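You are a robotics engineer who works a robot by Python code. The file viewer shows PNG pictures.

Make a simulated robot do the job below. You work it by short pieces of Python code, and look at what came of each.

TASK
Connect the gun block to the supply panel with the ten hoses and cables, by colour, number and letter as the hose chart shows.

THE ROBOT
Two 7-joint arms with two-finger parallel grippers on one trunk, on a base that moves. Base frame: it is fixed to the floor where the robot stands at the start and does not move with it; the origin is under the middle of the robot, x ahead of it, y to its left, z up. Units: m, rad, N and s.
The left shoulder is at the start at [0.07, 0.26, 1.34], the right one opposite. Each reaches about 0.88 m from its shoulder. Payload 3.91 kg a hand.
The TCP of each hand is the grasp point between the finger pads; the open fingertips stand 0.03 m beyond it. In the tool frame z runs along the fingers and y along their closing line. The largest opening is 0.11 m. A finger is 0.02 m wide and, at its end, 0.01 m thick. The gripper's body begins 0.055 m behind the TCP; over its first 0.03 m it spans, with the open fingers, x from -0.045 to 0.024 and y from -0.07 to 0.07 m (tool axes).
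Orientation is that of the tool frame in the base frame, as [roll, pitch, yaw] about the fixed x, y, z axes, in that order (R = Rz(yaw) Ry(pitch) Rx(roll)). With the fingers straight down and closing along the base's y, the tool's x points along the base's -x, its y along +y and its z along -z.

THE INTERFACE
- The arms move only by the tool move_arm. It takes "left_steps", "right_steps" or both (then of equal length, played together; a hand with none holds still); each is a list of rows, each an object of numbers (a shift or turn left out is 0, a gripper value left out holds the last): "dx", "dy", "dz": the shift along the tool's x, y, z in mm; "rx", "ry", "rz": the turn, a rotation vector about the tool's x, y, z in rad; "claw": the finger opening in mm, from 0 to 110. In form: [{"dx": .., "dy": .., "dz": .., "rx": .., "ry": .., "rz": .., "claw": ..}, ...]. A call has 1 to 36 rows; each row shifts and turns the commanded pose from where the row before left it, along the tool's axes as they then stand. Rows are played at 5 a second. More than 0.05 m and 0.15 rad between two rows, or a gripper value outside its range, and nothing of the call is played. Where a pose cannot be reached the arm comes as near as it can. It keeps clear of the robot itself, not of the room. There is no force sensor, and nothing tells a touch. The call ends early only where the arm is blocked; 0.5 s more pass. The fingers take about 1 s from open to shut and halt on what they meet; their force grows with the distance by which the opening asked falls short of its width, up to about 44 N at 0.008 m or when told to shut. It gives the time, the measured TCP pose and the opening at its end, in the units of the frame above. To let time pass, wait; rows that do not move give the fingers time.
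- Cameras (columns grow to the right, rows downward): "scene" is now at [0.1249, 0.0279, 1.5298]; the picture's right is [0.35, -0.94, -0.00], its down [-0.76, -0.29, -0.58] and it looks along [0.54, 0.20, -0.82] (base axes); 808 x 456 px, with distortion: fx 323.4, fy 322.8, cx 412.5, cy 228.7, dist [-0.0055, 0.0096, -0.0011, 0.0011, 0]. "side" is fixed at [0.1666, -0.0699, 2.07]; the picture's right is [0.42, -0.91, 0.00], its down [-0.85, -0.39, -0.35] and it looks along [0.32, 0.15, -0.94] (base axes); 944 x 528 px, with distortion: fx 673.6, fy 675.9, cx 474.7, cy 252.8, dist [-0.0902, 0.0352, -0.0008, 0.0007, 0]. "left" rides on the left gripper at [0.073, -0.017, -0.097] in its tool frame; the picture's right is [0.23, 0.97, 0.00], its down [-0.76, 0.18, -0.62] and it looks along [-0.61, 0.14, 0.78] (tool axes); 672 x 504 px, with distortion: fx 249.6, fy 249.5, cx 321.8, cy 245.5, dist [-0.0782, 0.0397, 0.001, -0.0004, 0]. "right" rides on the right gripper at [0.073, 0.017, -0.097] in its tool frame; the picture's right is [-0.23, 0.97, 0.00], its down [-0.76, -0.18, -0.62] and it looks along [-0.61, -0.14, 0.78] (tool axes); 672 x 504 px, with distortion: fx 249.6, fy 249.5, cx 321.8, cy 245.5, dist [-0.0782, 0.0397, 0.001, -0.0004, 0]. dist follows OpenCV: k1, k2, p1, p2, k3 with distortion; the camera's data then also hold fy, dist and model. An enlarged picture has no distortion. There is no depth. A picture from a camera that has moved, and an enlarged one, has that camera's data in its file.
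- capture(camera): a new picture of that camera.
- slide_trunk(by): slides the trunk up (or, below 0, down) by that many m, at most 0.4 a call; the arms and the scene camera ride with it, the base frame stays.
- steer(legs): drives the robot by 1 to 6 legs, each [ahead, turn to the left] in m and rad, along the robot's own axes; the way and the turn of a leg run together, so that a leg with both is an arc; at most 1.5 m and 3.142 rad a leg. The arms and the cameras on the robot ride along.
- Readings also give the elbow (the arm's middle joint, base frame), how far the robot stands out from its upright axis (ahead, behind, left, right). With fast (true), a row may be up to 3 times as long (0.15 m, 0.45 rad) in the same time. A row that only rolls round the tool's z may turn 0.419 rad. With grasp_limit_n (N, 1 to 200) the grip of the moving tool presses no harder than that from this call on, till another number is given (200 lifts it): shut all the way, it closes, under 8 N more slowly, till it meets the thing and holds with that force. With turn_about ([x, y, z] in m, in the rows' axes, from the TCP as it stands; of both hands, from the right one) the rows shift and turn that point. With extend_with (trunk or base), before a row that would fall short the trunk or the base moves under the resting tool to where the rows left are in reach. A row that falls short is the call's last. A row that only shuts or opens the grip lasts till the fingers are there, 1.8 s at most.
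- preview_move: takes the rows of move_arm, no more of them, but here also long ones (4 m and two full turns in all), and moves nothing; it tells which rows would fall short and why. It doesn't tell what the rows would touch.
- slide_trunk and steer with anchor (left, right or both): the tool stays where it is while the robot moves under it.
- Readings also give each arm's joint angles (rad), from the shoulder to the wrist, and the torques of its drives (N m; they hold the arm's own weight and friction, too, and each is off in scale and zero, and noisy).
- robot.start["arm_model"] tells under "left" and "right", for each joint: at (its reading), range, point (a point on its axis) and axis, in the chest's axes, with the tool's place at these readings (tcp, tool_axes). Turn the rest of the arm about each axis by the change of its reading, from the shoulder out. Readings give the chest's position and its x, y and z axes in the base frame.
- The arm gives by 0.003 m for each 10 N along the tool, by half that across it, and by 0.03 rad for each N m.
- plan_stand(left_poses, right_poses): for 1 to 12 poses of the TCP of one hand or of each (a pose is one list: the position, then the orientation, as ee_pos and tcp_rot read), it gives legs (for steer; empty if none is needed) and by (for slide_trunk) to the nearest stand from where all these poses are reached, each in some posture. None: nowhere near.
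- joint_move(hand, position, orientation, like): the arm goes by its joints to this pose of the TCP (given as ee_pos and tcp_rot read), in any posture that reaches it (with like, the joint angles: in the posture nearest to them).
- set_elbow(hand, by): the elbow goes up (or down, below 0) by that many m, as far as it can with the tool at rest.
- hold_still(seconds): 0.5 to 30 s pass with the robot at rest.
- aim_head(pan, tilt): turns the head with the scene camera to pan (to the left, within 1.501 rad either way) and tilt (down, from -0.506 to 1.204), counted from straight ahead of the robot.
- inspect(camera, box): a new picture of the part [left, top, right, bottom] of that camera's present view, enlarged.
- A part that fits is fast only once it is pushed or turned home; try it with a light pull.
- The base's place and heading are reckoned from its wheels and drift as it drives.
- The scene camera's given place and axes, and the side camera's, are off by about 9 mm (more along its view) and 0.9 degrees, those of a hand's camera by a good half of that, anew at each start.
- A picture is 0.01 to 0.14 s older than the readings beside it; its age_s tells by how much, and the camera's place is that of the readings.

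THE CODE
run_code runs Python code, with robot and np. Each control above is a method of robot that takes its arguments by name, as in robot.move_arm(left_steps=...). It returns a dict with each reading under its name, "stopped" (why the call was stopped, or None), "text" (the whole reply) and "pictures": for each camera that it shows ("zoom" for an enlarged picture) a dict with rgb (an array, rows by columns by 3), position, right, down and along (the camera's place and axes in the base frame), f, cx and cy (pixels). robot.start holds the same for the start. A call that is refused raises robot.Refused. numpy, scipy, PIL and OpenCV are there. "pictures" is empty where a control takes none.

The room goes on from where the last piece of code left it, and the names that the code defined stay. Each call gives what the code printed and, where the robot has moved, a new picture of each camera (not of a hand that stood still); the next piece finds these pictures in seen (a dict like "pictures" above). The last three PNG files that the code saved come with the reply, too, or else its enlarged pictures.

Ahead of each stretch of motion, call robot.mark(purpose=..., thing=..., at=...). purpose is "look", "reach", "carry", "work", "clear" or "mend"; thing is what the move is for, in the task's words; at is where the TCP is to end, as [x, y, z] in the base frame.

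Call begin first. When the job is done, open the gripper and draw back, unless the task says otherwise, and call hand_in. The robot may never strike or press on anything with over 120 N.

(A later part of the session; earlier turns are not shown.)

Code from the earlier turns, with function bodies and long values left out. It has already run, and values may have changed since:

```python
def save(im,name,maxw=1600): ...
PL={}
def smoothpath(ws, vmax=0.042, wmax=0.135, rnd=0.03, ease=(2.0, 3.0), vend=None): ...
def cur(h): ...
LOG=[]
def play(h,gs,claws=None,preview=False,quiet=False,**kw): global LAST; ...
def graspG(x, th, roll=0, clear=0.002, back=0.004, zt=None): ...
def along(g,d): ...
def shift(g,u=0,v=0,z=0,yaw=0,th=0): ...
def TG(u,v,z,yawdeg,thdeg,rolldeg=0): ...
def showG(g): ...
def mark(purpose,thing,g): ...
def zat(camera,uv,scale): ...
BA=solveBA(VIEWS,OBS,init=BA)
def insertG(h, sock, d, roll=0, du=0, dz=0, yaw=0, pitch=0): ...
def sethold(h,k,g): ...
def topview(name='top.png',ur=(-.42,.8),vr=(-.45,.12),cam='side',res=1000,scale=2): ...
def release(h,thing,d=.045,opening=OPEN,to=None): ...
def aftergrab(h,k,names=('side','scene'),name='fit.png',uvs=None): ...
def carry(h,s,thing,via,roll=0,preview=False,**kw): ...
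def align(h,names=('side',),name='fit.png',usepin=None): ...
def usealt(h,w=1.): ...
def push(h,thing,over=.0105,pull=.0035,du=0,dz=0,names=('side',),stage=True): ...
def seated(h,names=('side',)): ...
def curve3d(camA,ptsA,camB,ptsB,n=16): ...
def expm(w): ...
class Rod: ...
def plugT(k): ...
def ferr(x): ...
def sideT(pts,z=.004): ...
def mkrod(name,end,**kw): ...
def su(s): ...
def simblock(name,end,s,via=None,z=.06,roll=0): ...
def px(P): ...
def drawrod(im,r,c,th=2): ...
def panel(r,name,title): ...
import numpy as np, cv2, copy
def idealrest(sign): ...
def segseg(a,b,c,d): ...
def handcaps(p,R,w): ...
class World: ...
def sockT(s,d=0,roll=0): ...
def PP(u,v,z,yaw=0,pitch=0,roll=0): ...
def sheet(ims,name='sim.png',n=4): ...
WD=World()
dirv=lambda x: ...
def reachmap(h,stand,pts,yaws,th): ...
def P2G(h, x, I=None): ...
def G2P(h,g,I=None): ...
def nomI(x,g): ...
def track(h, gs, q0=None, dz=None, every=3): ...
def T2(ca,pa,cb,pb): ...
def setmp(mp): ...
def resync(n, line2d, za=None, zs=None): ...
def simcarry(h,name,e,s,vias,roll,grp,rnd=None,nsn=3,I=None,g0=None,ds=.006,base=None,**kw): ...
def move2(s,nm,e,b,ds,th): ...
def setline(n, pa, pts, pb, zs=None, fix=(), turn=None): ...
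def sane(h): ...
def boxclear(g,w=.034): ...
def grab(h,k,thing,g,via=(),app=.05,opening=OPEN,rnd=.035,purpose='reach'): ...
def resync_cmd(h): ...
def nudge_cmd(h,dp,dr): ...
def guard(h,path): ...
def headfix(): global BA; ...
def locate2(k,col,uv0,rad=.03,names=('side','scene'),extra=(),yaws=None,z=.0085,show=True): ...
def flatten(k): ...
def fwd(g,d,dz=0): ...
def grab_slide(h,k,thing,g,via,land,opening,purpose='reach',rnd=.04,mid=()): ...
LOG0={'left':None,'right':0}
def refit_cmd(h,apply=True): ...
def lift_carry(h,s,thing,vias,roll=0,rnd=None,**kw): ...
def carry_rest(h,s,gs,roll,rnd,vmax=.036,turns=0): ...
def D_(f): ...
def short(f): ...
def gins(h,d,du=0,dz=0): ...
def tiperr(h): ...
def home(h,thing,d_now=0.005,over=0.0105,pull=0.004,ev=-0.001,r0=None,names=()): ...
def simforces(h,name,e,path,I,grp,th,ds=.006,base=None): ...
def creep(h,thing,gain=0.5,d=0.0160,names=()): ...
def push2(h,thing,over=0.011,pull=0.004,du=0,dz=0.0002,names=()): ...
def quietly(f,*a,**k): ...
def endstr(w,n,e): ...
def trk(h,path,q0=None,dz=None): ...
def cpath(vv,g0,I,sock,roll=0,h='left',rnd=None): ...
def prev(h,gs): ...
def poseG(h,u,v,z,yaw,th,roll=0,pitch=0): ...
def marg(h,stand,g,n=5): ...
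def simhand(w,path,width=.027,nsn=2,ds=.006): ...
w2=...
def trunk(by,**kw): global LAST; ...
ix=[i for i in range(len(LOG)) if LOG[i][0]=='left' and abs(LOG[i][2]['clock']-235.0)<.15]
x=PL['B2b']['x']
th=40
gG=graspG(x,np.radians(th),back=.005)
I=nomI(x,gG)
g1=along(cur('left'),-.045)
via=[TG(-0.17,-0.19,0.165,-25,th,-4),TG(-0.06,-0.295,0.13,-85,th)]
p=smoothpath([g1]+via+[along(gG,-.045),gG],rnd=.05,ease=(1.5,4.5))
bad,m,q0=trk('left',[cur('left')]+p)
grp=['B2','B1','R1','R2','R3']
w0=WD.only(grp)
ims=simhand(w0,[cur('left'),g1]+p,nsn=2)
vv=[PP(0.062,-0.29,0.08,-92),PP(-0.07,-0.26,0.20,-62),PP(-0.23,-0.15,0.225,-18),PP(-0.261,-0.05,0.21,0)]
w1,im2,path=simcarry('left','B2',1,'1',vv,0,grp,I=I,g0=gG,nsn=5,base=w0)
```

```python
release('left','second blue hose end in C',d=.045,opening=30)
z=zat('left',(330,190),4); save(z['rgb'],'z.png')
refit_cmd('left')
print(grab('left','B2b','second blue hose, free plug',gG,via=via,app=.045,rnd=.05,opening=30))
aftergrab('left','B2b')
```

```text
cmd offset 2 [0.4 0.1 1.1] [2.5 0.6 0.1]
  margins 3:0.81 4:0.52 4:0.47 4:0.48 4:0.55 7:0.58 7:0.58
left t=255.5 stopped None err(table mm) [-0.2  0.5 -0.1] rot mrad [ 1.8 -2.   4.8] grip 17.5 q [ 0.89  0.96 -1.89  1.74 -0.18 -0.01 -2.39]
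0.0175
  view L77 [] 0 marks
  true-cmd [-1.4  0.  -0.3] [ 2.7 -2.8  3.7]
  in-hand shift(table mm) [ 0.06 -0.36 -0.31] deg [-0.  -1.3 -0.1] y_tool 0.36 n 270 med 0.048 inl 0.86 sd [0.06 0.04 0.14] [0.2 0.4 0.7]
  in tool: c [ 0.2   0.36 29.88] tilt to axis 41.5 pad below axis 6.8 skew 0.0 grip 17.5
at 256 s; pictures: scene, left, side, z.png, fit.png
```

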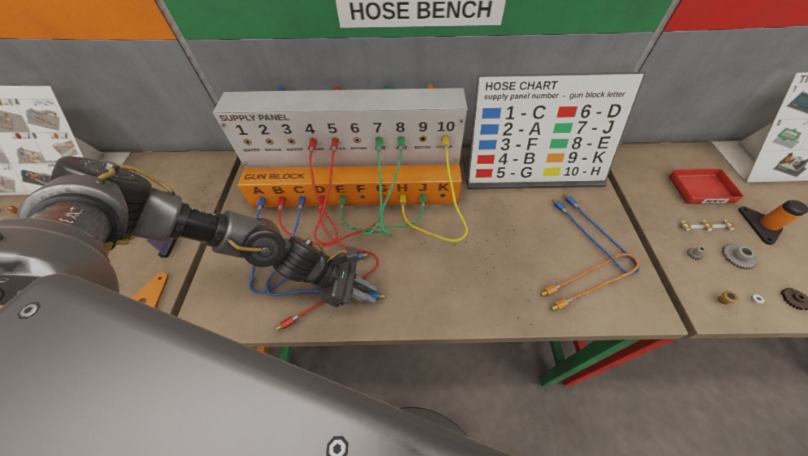

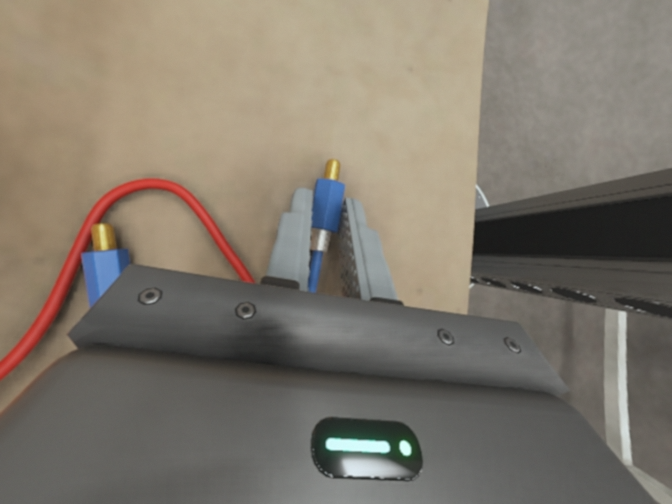

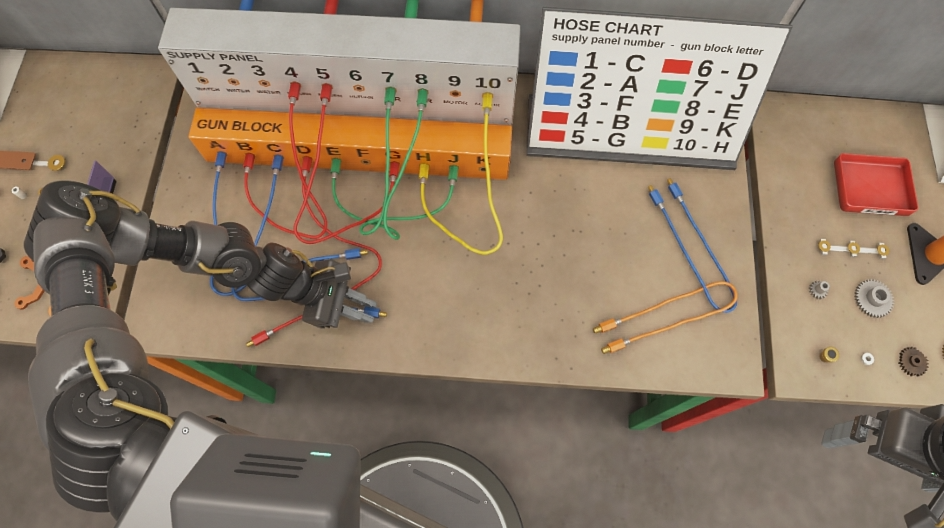

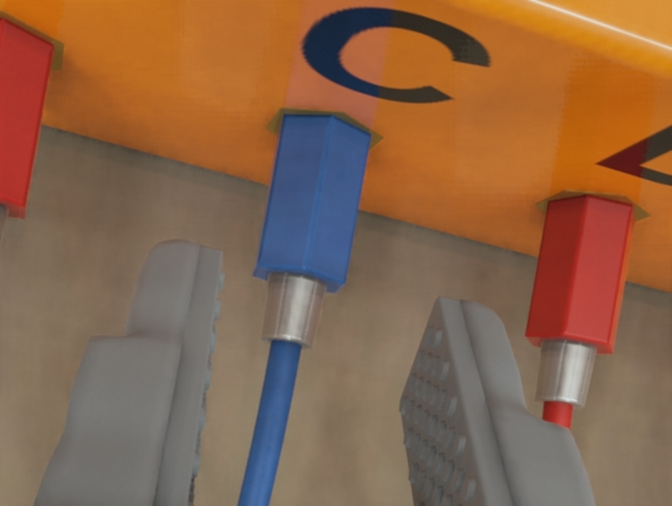

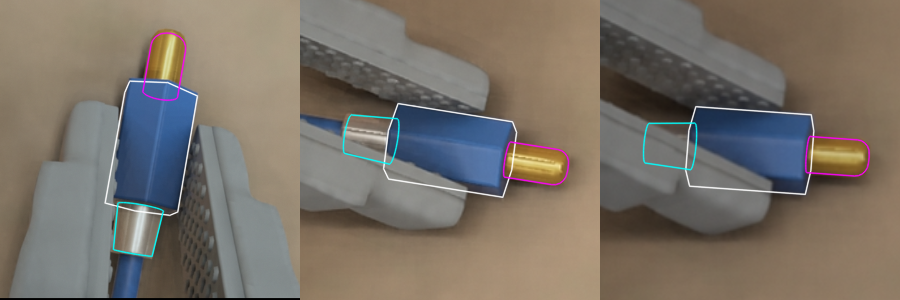

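```python
ok=lift_carry('left','1','blue hose from C to panel socket 1',vv,0,[.04,.06,.06,.04])
print(ok)
if ok: align('left',names=()); print(tiperr('left')*1000)
```

```text
margins 7:0.62 4:0.56 4:0.39 4:0.26 4:0.32 4:0.47 4:0.78 5:0.97 5:0.97
left t=261.0 stopped None err(table mm) [-2.9 -1.7 -0.5] rot mrad [-4.1 -0.4 -0.3] grip 17.5 q [ 1.18  1.31 -1.62  1.44 -0.46 -0.35 -1.22]
True
  view L78 ['1', '2', '3'] 0 marks
  true-cmd [-2.3 -1.8 -1.4] [-4.4  0.3 -0.9]
  tip-socket u -2.29 z -1.64, face gap 22.39, yaw -0.0 pitch -0.3
  in-hand shift(table mm) [0.02 0.65 0.12] deg [-0.1  1.   0. ] y_tool 0.38 n 74 med 0.049 inl 0.96 sd [0.14 0.1  0.29] [0.3 0.4 1.2]
  tip-socket u -2.22 z -1.03, face gap 21.75, yaw -0.2 pitch 0.7
[2.3262937  1.43047436]
at 261 s; pictures: scene, left, side, fit.png
```

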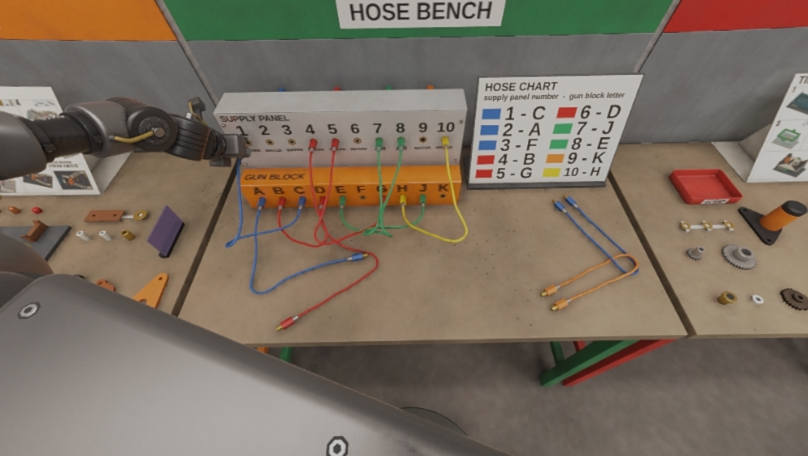

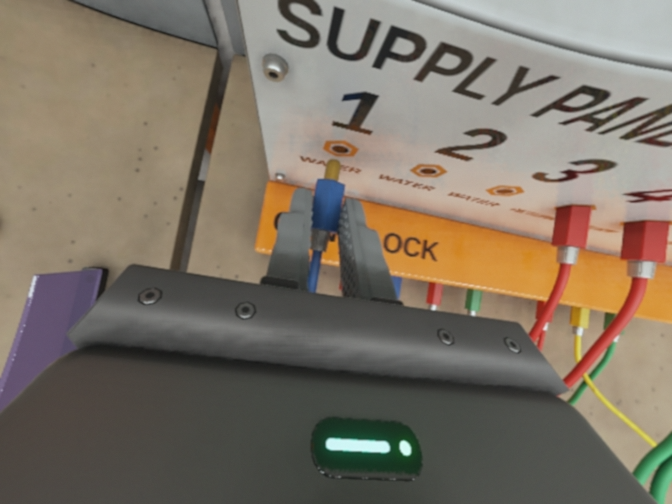

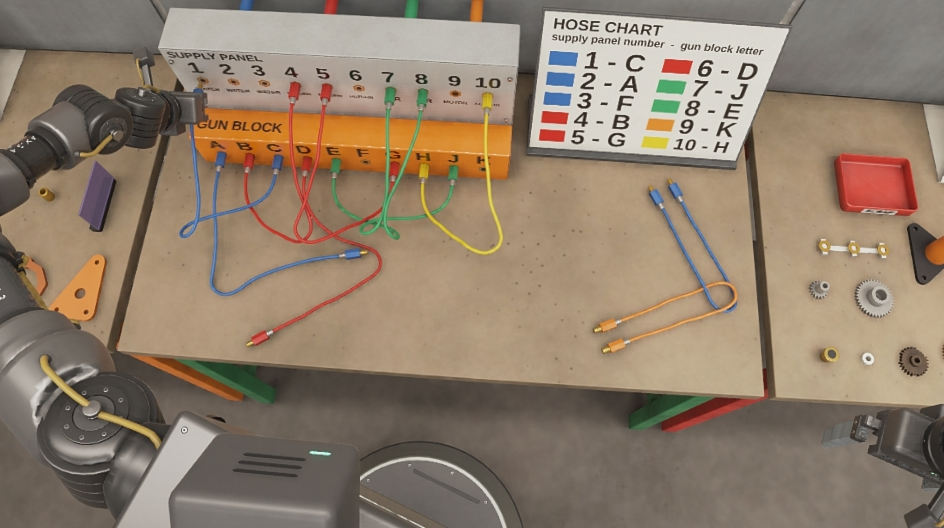

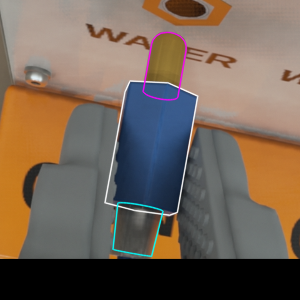

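```python
usealt('left',.5)
creep('left','blue hose into panel socket 1',gain=.65)
```

```text
view L79 ['2', '3'] 0 marks
  true-cmd [-2.2 -1.1 -0.6] [ 0.9  0.6 -2.1]
  tip-socket u -0.69 z 0.55, face gap 15.21, yaw -0.1 pitch 0.3
  in-hand shift(table mm) [-0.06  0.32  0.06] deg [-0.3  1.  -0. ] y_tool 0.30 n 72 med 0.053 inl 0.96 sd [0.13 0.09 0.29] [0.3 0.4 1.1]
  tip-socket u -0.62 z 1.12, face gap 14.90, yaw -0.3 pitch 1.3
  next correction [ 0.74 -0.3 ]
at 262 s; pictures: scene, left, side, fit.png
```

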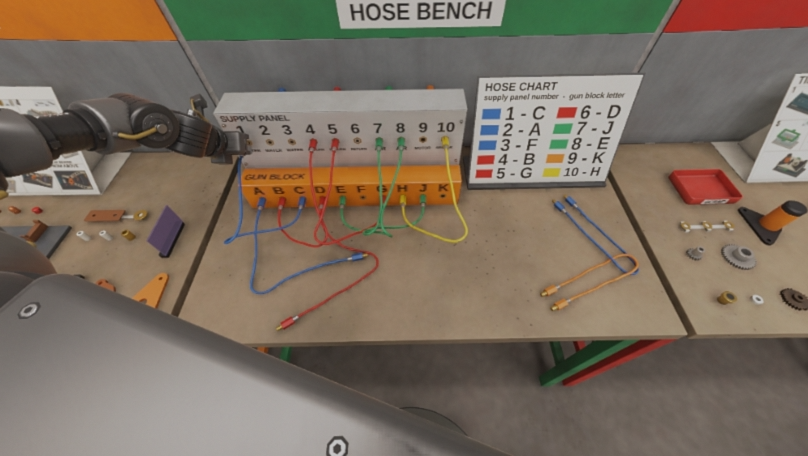

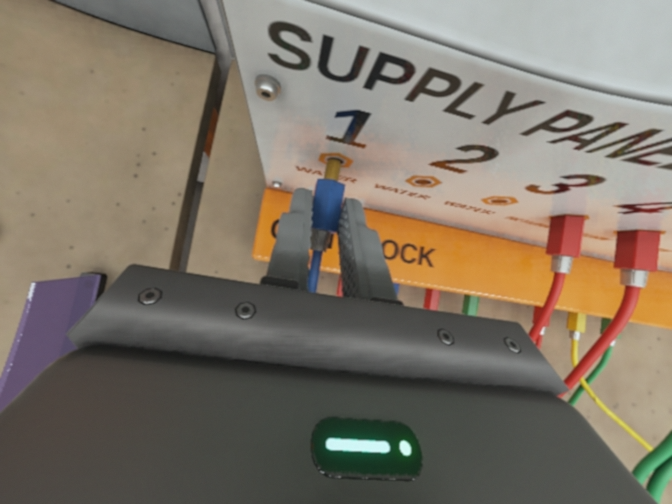

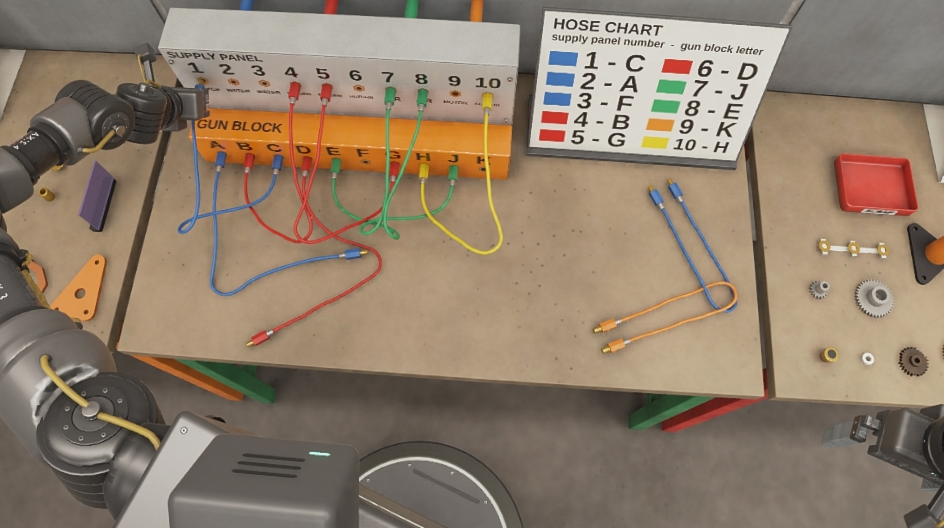

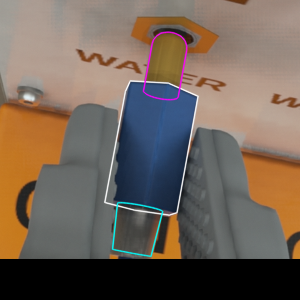

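```python
print(push2('left','blue hose into panel socket 1',du=-.0001,dz=0))
```

```text
entered: gap 5.5
  pressed: gap -0.3 force [-1.1 14.   5.7]
  pulled: gap -0.2 force [ 2.2 -9.8  1.9]
  view L80 [] 0 marks
  true-cmd [-1.6  3.7 -1.8] [4.  0.5 9.2]
  in-hand shift(table mm) [-0.12  0.2   0.1 ] deg [-0.3  0.1  0.7] y_tool 0.25 n 23 med 0.034 inl 1.00 sd [0.19 0.1  0.47] [0.5 1.1 1.3]
  tip-socket u -0.01 z -0.85, face gap 0.04, yaw 0.4 pitch 0.3
True
at 266 s; pictures: scene, left, side, seat.png
```

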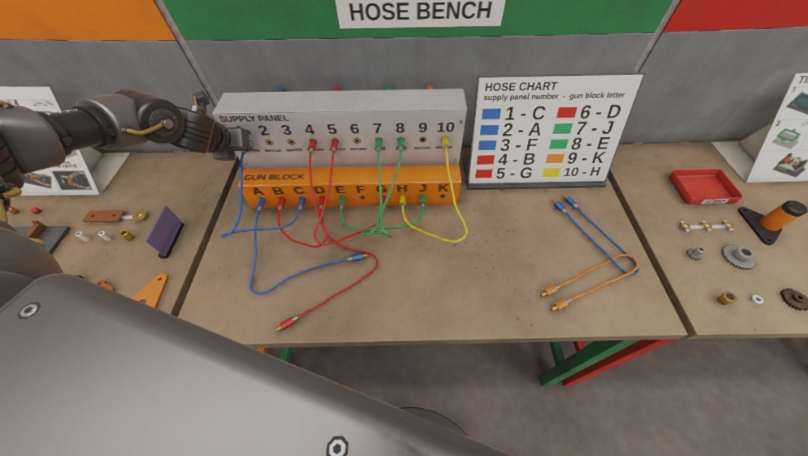

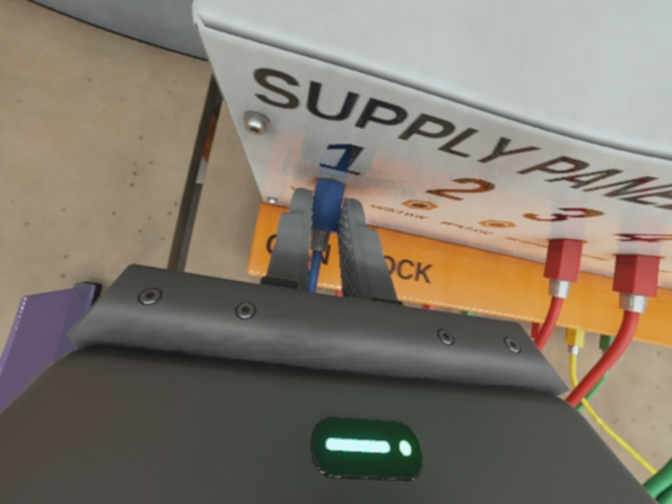

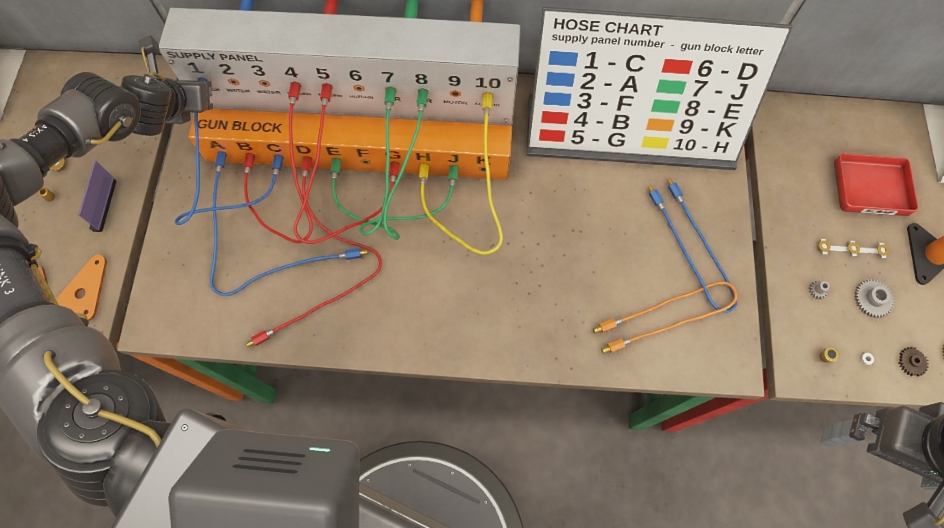

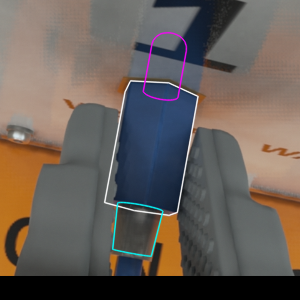

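```python
WD.merge(w1.only(['B2']))
locate2('B1b','blue',(0.0228,-0.180),0.012)
x=PL['B1b']['x']; x[2]=BA['g'][8]+.0087; x[4]=0.025
setline('B1',sockT('A'),[(-0.261,-0.08,.032),(-0.255,-0.15,.012),(-0.247,-0.22),(-0.238,-0.265),(-0.21,-0.277),(-0.16,-0.243),(-0.10,-0.21),(-0.04,-0.193,.005)],plugT('B1b'),fix=(0,))
th=37
gG=graspG(x,np.radians(th),back=.005); gG=shift(gG,u=.0002,v=-.0008); I=nomI(x,gG); print(showG(gG))
g1=along(cur('left'),-.045)
via=[TG(-0.21,-0.16,0.25,-30,th),TG(-0.08,-0.30,0.10,-72,th),shift(along(gG,-.030),v=-.012,z=.002),along(gG,-.016)]
p=smoothpath([g1]+via+[gG],rnd=[.06,.05,.012,.005],ease=(1.5,4.5))
bad,m,q0=trk('left',[cur('left')]+p); print(bad,m,len(p))
grp=['B1','B2','R1','R2','R3','G1','G2']
w0=WD.only(grp); w0.settle(8); ims=simhand(w0,[g1]+p,nsn=3)
vv=[PP(0.016,-0.20,0.05,-77),PP(-0.02,-0.29,0.10,-70),PP(-0.15,-0.22,0.215,-35),PP(-0.203,-0.06,0.212,-2)]
w1,im2,path=simcarry('left','B1',1,'2',vv,0,grp,I=I,g0=gG,nsn=4,base=w0)
print(trk('left',path,q0)[:2],prev('left',p+path)[:200])
for g in p[-7:]: print(showG(g))
sheet(ims+im2)
```

```text
scores [1.56, 1.6]
  B1b [  22.5 -179.9    7.6] [-78.4   3.    0.1] n 371 med 0.051 inl 0.88 sd [0.06 0.06 0.15]
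(array([   6. , -184.2,   31.6]), array([-78.4,  37. ,   0. ]))
0 4:0.43 17
  hand forces [0.2, 0.2, 0.2, 0.2, 0.2, 0.2, 0.2, 0.2, 0.2, 0.2, 0.2, 0.2, 0.2, 0.2, 0.3, 0.4, 0.3]
  B1 fixed | fixed
  B2 fixed | fixed
  R1 fixed | fixed
  R2 fixed | fixed
  R3 fixed | [-144 -362    8] [127   0   0]
  G1 fixed | fixed
  G2 fixed | fixed
  rows 20 max contact 0.27
(0, '4:0.24') every row is in reach
(array([ -74.8, -281.2,   99.1]), array([-71.5,  37. ,   0. ]))
(array([ -50.5, -256.7,   81.7]), array([-74.8,  37. ,   0. ]))
(array([ -29.6, -226.1,   68.7]), array([-76.7,  37. ,   0. ]))
(array([ -13.5, -202.4,   58.1]), array([-78.1,  37. ,   0. ]))
(array([  -4. , -187.5,   45.3]), array([-78.4,  37. ,   0. ]))
(array([   3.4, -184.7,   35.1]), array([-78.4,  37. ,   0. ]))
(array([   6. , -184.2,   31.6]), array([-78.4,  37. ,   0. ]))
at 266 s; pictures: scene, side, loc.png, sim.png
```

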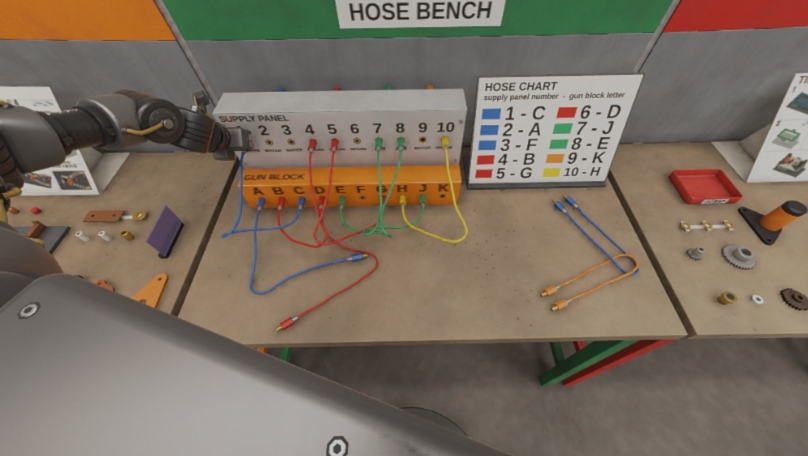

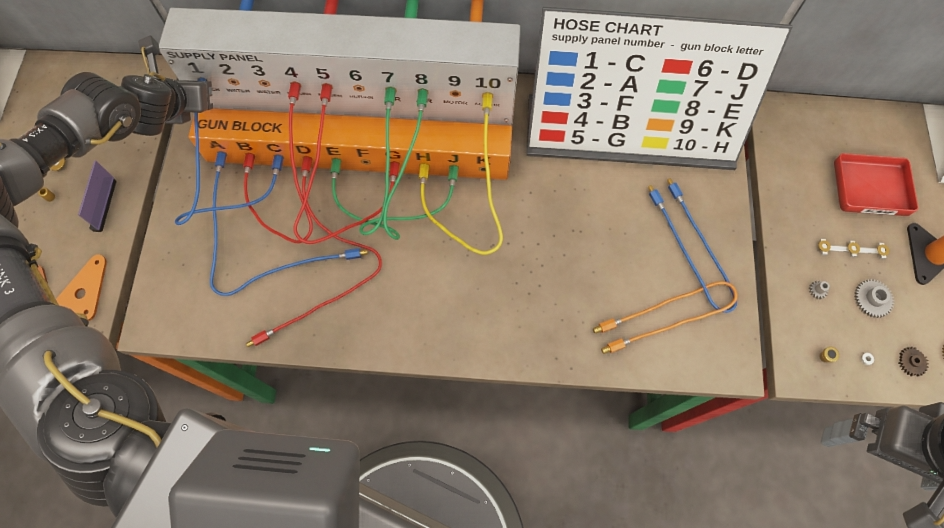

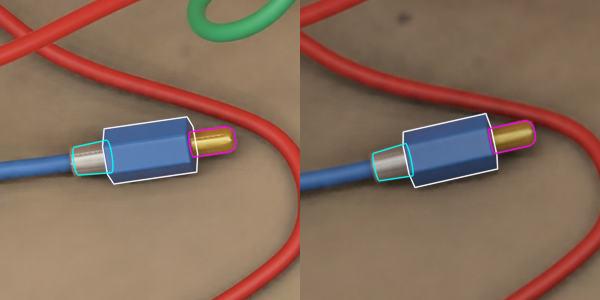

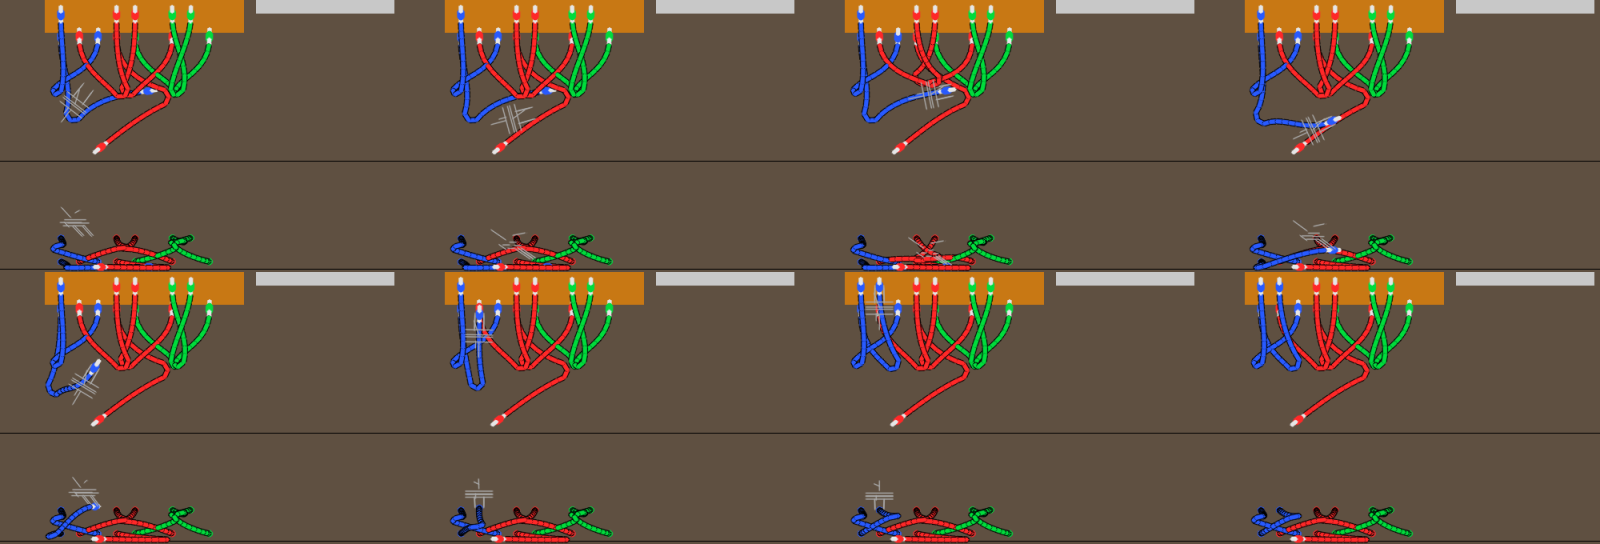

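```python
release('left','blue hose end in socket 1',d=.045,opening=28)
z=zat('left',(330,190),4); save(z['rgb'],'z.png')
refit_cmd('left')
mark('reach','first blue hose, free plug',gG)
p=smoothpath([cur('left')]+via+[gG],rnd=[.06,.05,.012,.005],ease=(1.5,5.5))
guard('left',p); play('left',p)
z=zat('left',(330,215),2.6); save(z['rgb'],'z2.png')
```

```text
cmd offset 7 [-1.4 -0.5 -0.4] [-1.  -0.3  1.5]
  margins 5:0.90 4:0.56 4:0.44 4:0.47 4:0.78 7:0.79 7:0.78
left t=272.2 stopped None err(table mm) [-1.  -1.3  0.3] rot mrad [ 1.3 -4.   2.2] grip 28.3 q [ 0.99  0.97 -1.94  1.54 -0.13  0.05 -2.14]
at 272 s; pictures: scene, left, side, z.png, z2.png
```

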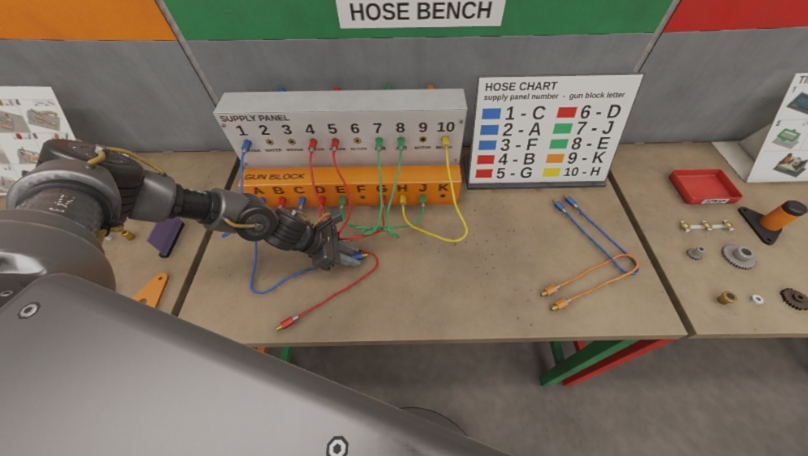

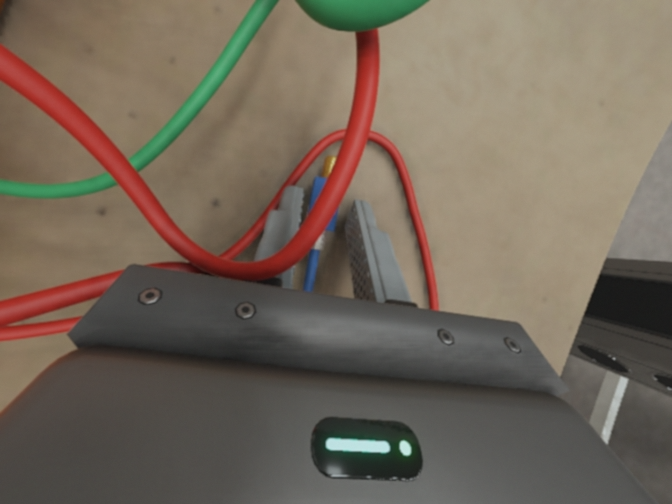

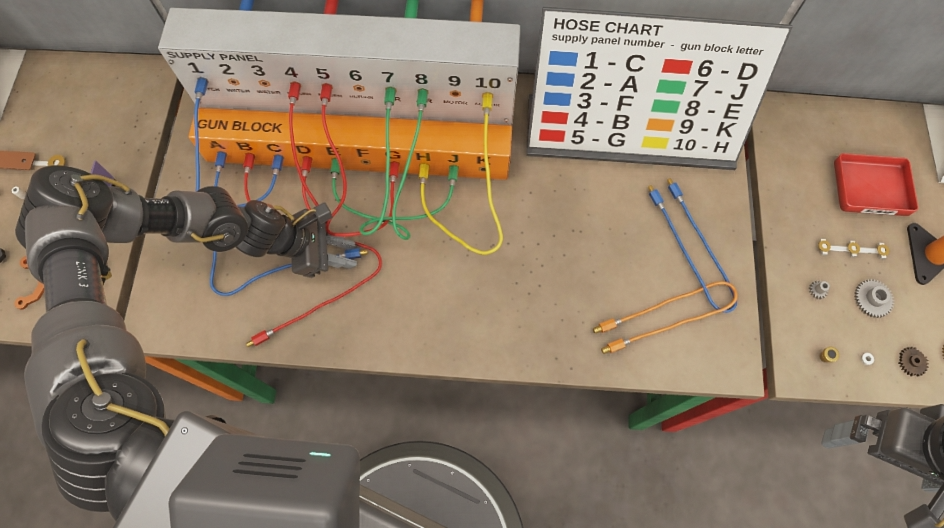

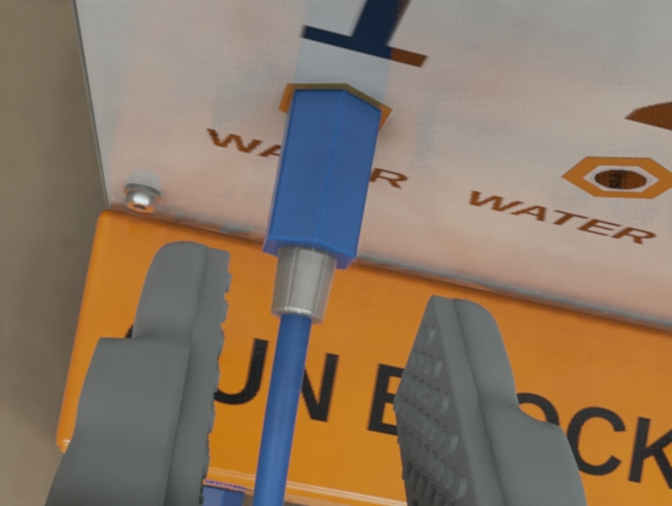

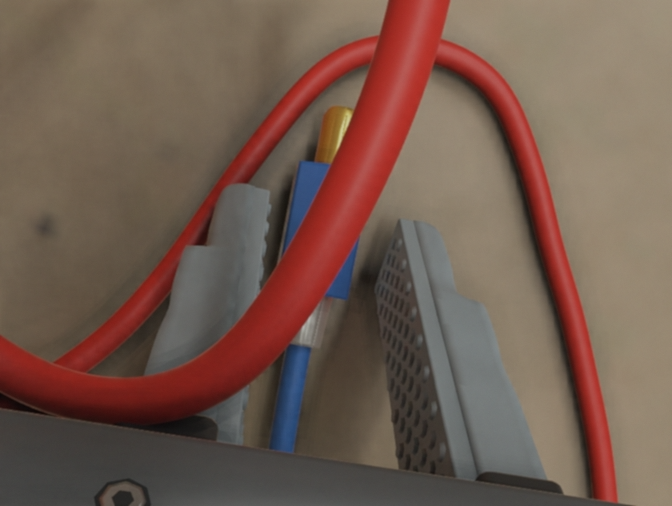

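```python
play('left',[cur('left')],[0])
sethold('left','B1b',cur('left'))
aftergrab('left','B1b')
```

```text
left t=273.0 stopped None err(table mm) [-0.9 -1.2  0.4] rot mrad [2.6 5.4 5.6] grip 17.4 q [ 0.99  0.97 -1.95  1.55 -0.14  0.04 -2.14]
  view L82 [] 1 marks
  true-cmd [-1.5 -1.6 -0.2] [2.7 4.3 4. ]
  in-hand shift(table mm) [-0.2  -0.12  0.46] deg [0.4 0.8 0.6] y_tool 0.08 n 273 med 0.138 inl 0.80 sd [0.08 0.05 0.15] [0.2 0.4 1.5]
  in tool: c [ 1.59  0.08 28.95] tilt to axis 34.6 pad below axis 7.4 skew -0.4 grip 17.4
at 273 s; pictures: scene, left, side, fit.png
```

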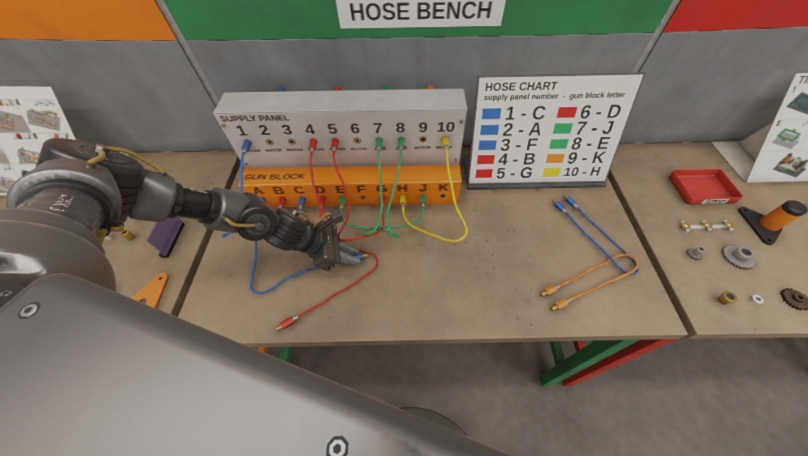

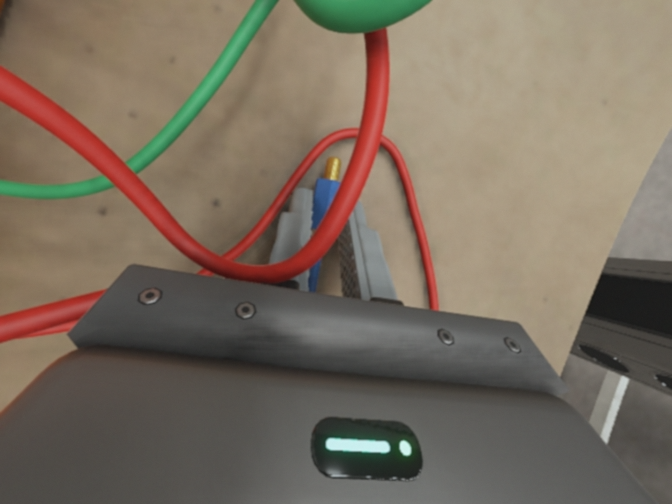

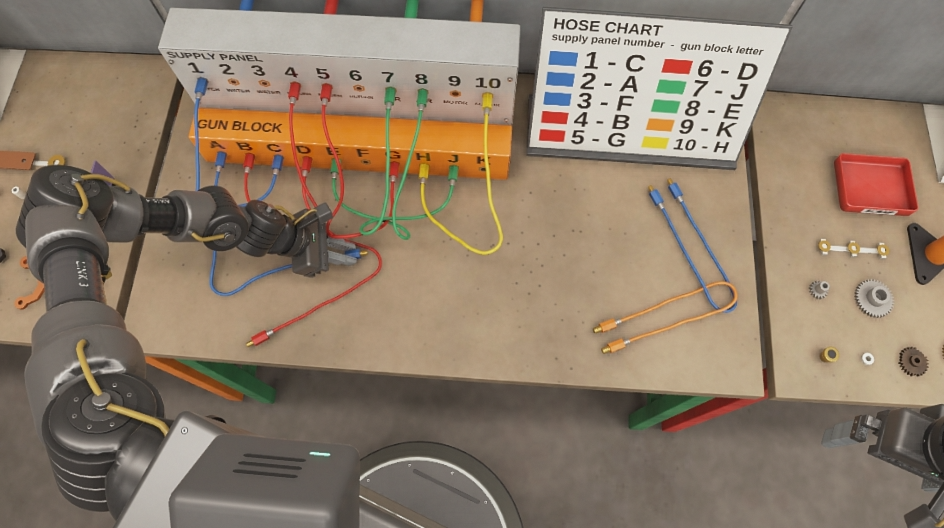

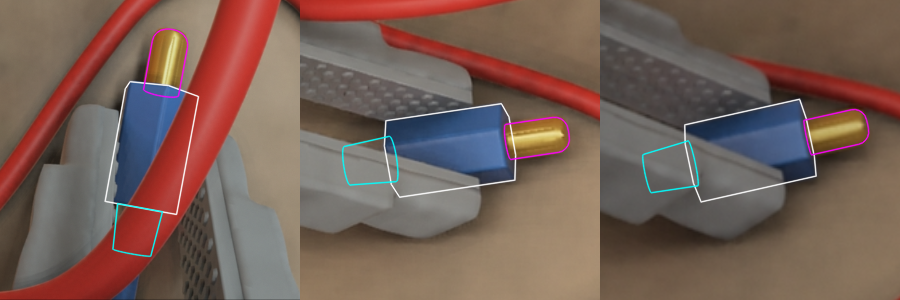

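```python
print(boxclear(insertG('left','2',-0.001)))
mark('carry','blue hose from A to panel socket 2',insertG('left','2',0))
p1=smoothpath([cur('left'),P2G('left',PP(0.005,-0.197,0.032,-78,2)),P2G('left',PP(-0.05,-0.28,0.085,-72))],vmax=.03,rnd=.015,ease=(2,1))
guard('left',p1); r=play('left',p1)
```

```text
block 82.6 table 182.6
  margins 3:0.65 3:0.67 4:0.47 4:0.47
left t=274.8 stopped None err(table mm) [-1.3 -1.8 -0.8] rot mrad [1.5 2.2 0.1] grip 17.5 q [ 0.97  1.34 -1.96  2.05 -0.13 -0.22 -2.18]
at 275 s; pictures: scene, left, side
```

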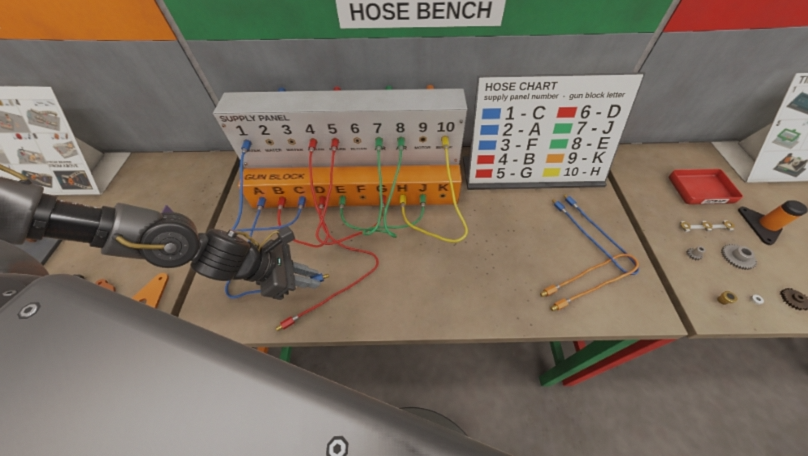

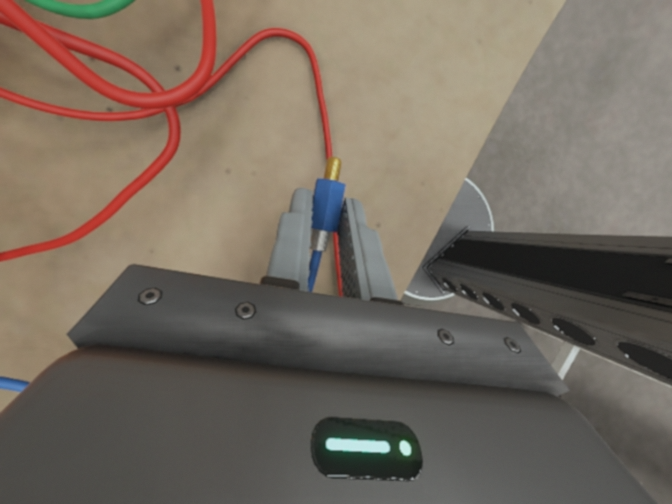

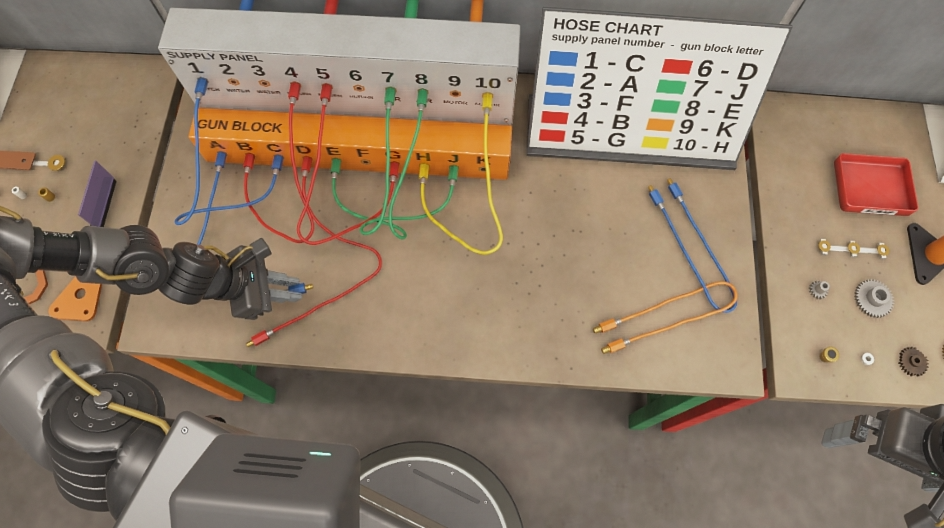

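```python
carry('left','2','blue hose from A to panel socket 2',[P2G('left',v) for v in (PP(-0.16,-0.215,0.215,-35),PP(-0.203,-0.06,0.212,-2))],roll=0,rnd=[.06,.04])
align('left',names=()); print(tiperr('left')*1000)
```

```text
margins 4:0.46 4:0.33 4:0.32 4:0.54 5:0.74 5:0.74 5:0.74
left t=278.6 stopped None err(table mm) [ 0.5  1.6 -0.7] rot mrad [-4.6 -2.1 -4.1] grip 17.5 q [ 1.3   1.19 -1.65  1.43 -0.7  -0.36 -1.1 ]
  view L83 ['3'] 0 marks
  true-cmd [-0.3  1.1 -0.8] [-4.  -1.3 -3.9]
  tip-socket u -0.05 z -1.03, face gap 19.48, yaw -0.2 pitch -0.2
  in-hand shift(table mm) [-0.    0.08  0.16] deg [-0.3  0.7 -0.3] y_tool 0.07 n 84 med 0.042 inl 0.98 sd [0.09 0.08 0.28] [0.2 0.4 0.8]
  tip-socket u 0.07 z -0.50, face gap 19.40, yaw -0.5 pitch 0.5
[0.26370372 0.84699551]
at 279 s; pictures: scene, left, side, fit.png
```

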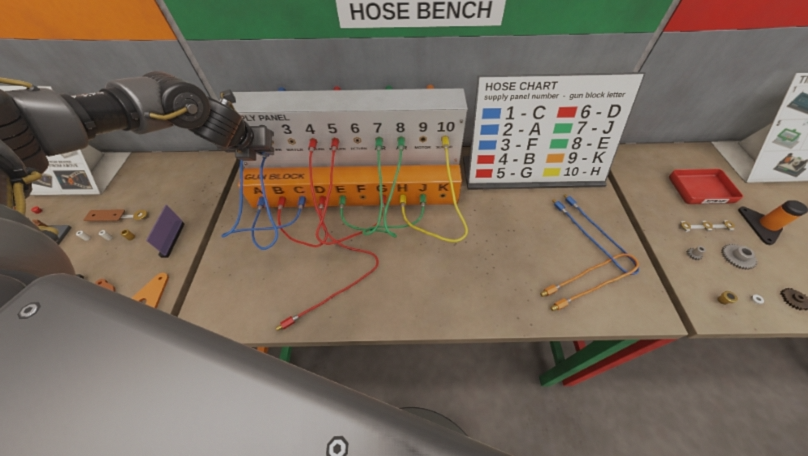

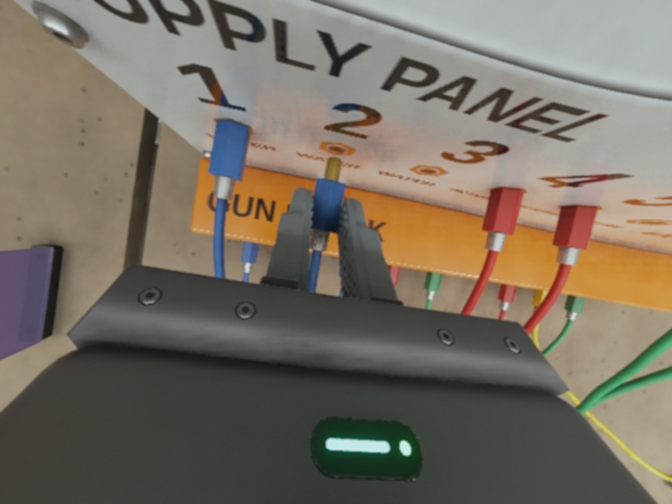

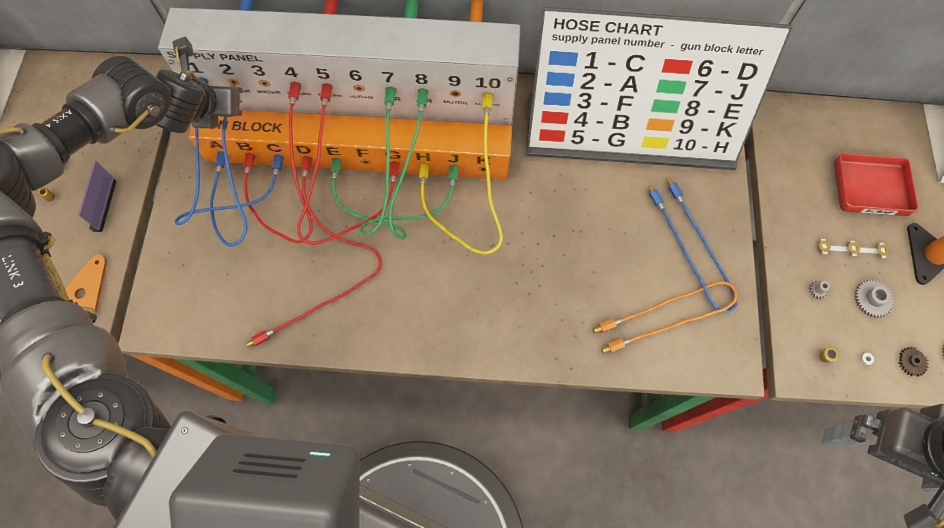

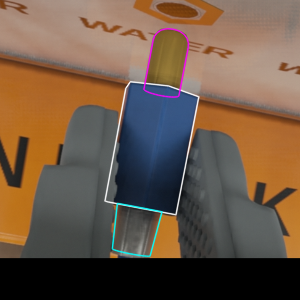

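```python
usealt('left',.5); e=tiperr('left')
print(push2('left','blue hose into panel socket 2',du=-.5*e[0],dz=-.3*e[1],pull=.005))
```

```text
entered: gap 9.2
  pressed: gap -0.1 force [-3.3 15.7 -0.4]
  pulled: gap -0.5 force [-1.5 -7.9 -0.6]
  view L84 [] 0 marks
  true-cmd [-0.6  4.8 -0.6] [ 9.  -5.4 -0.6]
  in-hand shift(table mm) [ 0.    0.07 -0.16] deg [-0.1 -0.3 -0.1] y_tool 0.07 n 24 med 0.025 inl 1.00 sd [0.14 0.11 0.42] [0.4 1.  1.5]
  tip-socket u -0.46 z 0.28, face gap -0.16, yaw 0.0 pitch 0.5
True
at 283 s; pictures: scene, left, side, seat.png
```

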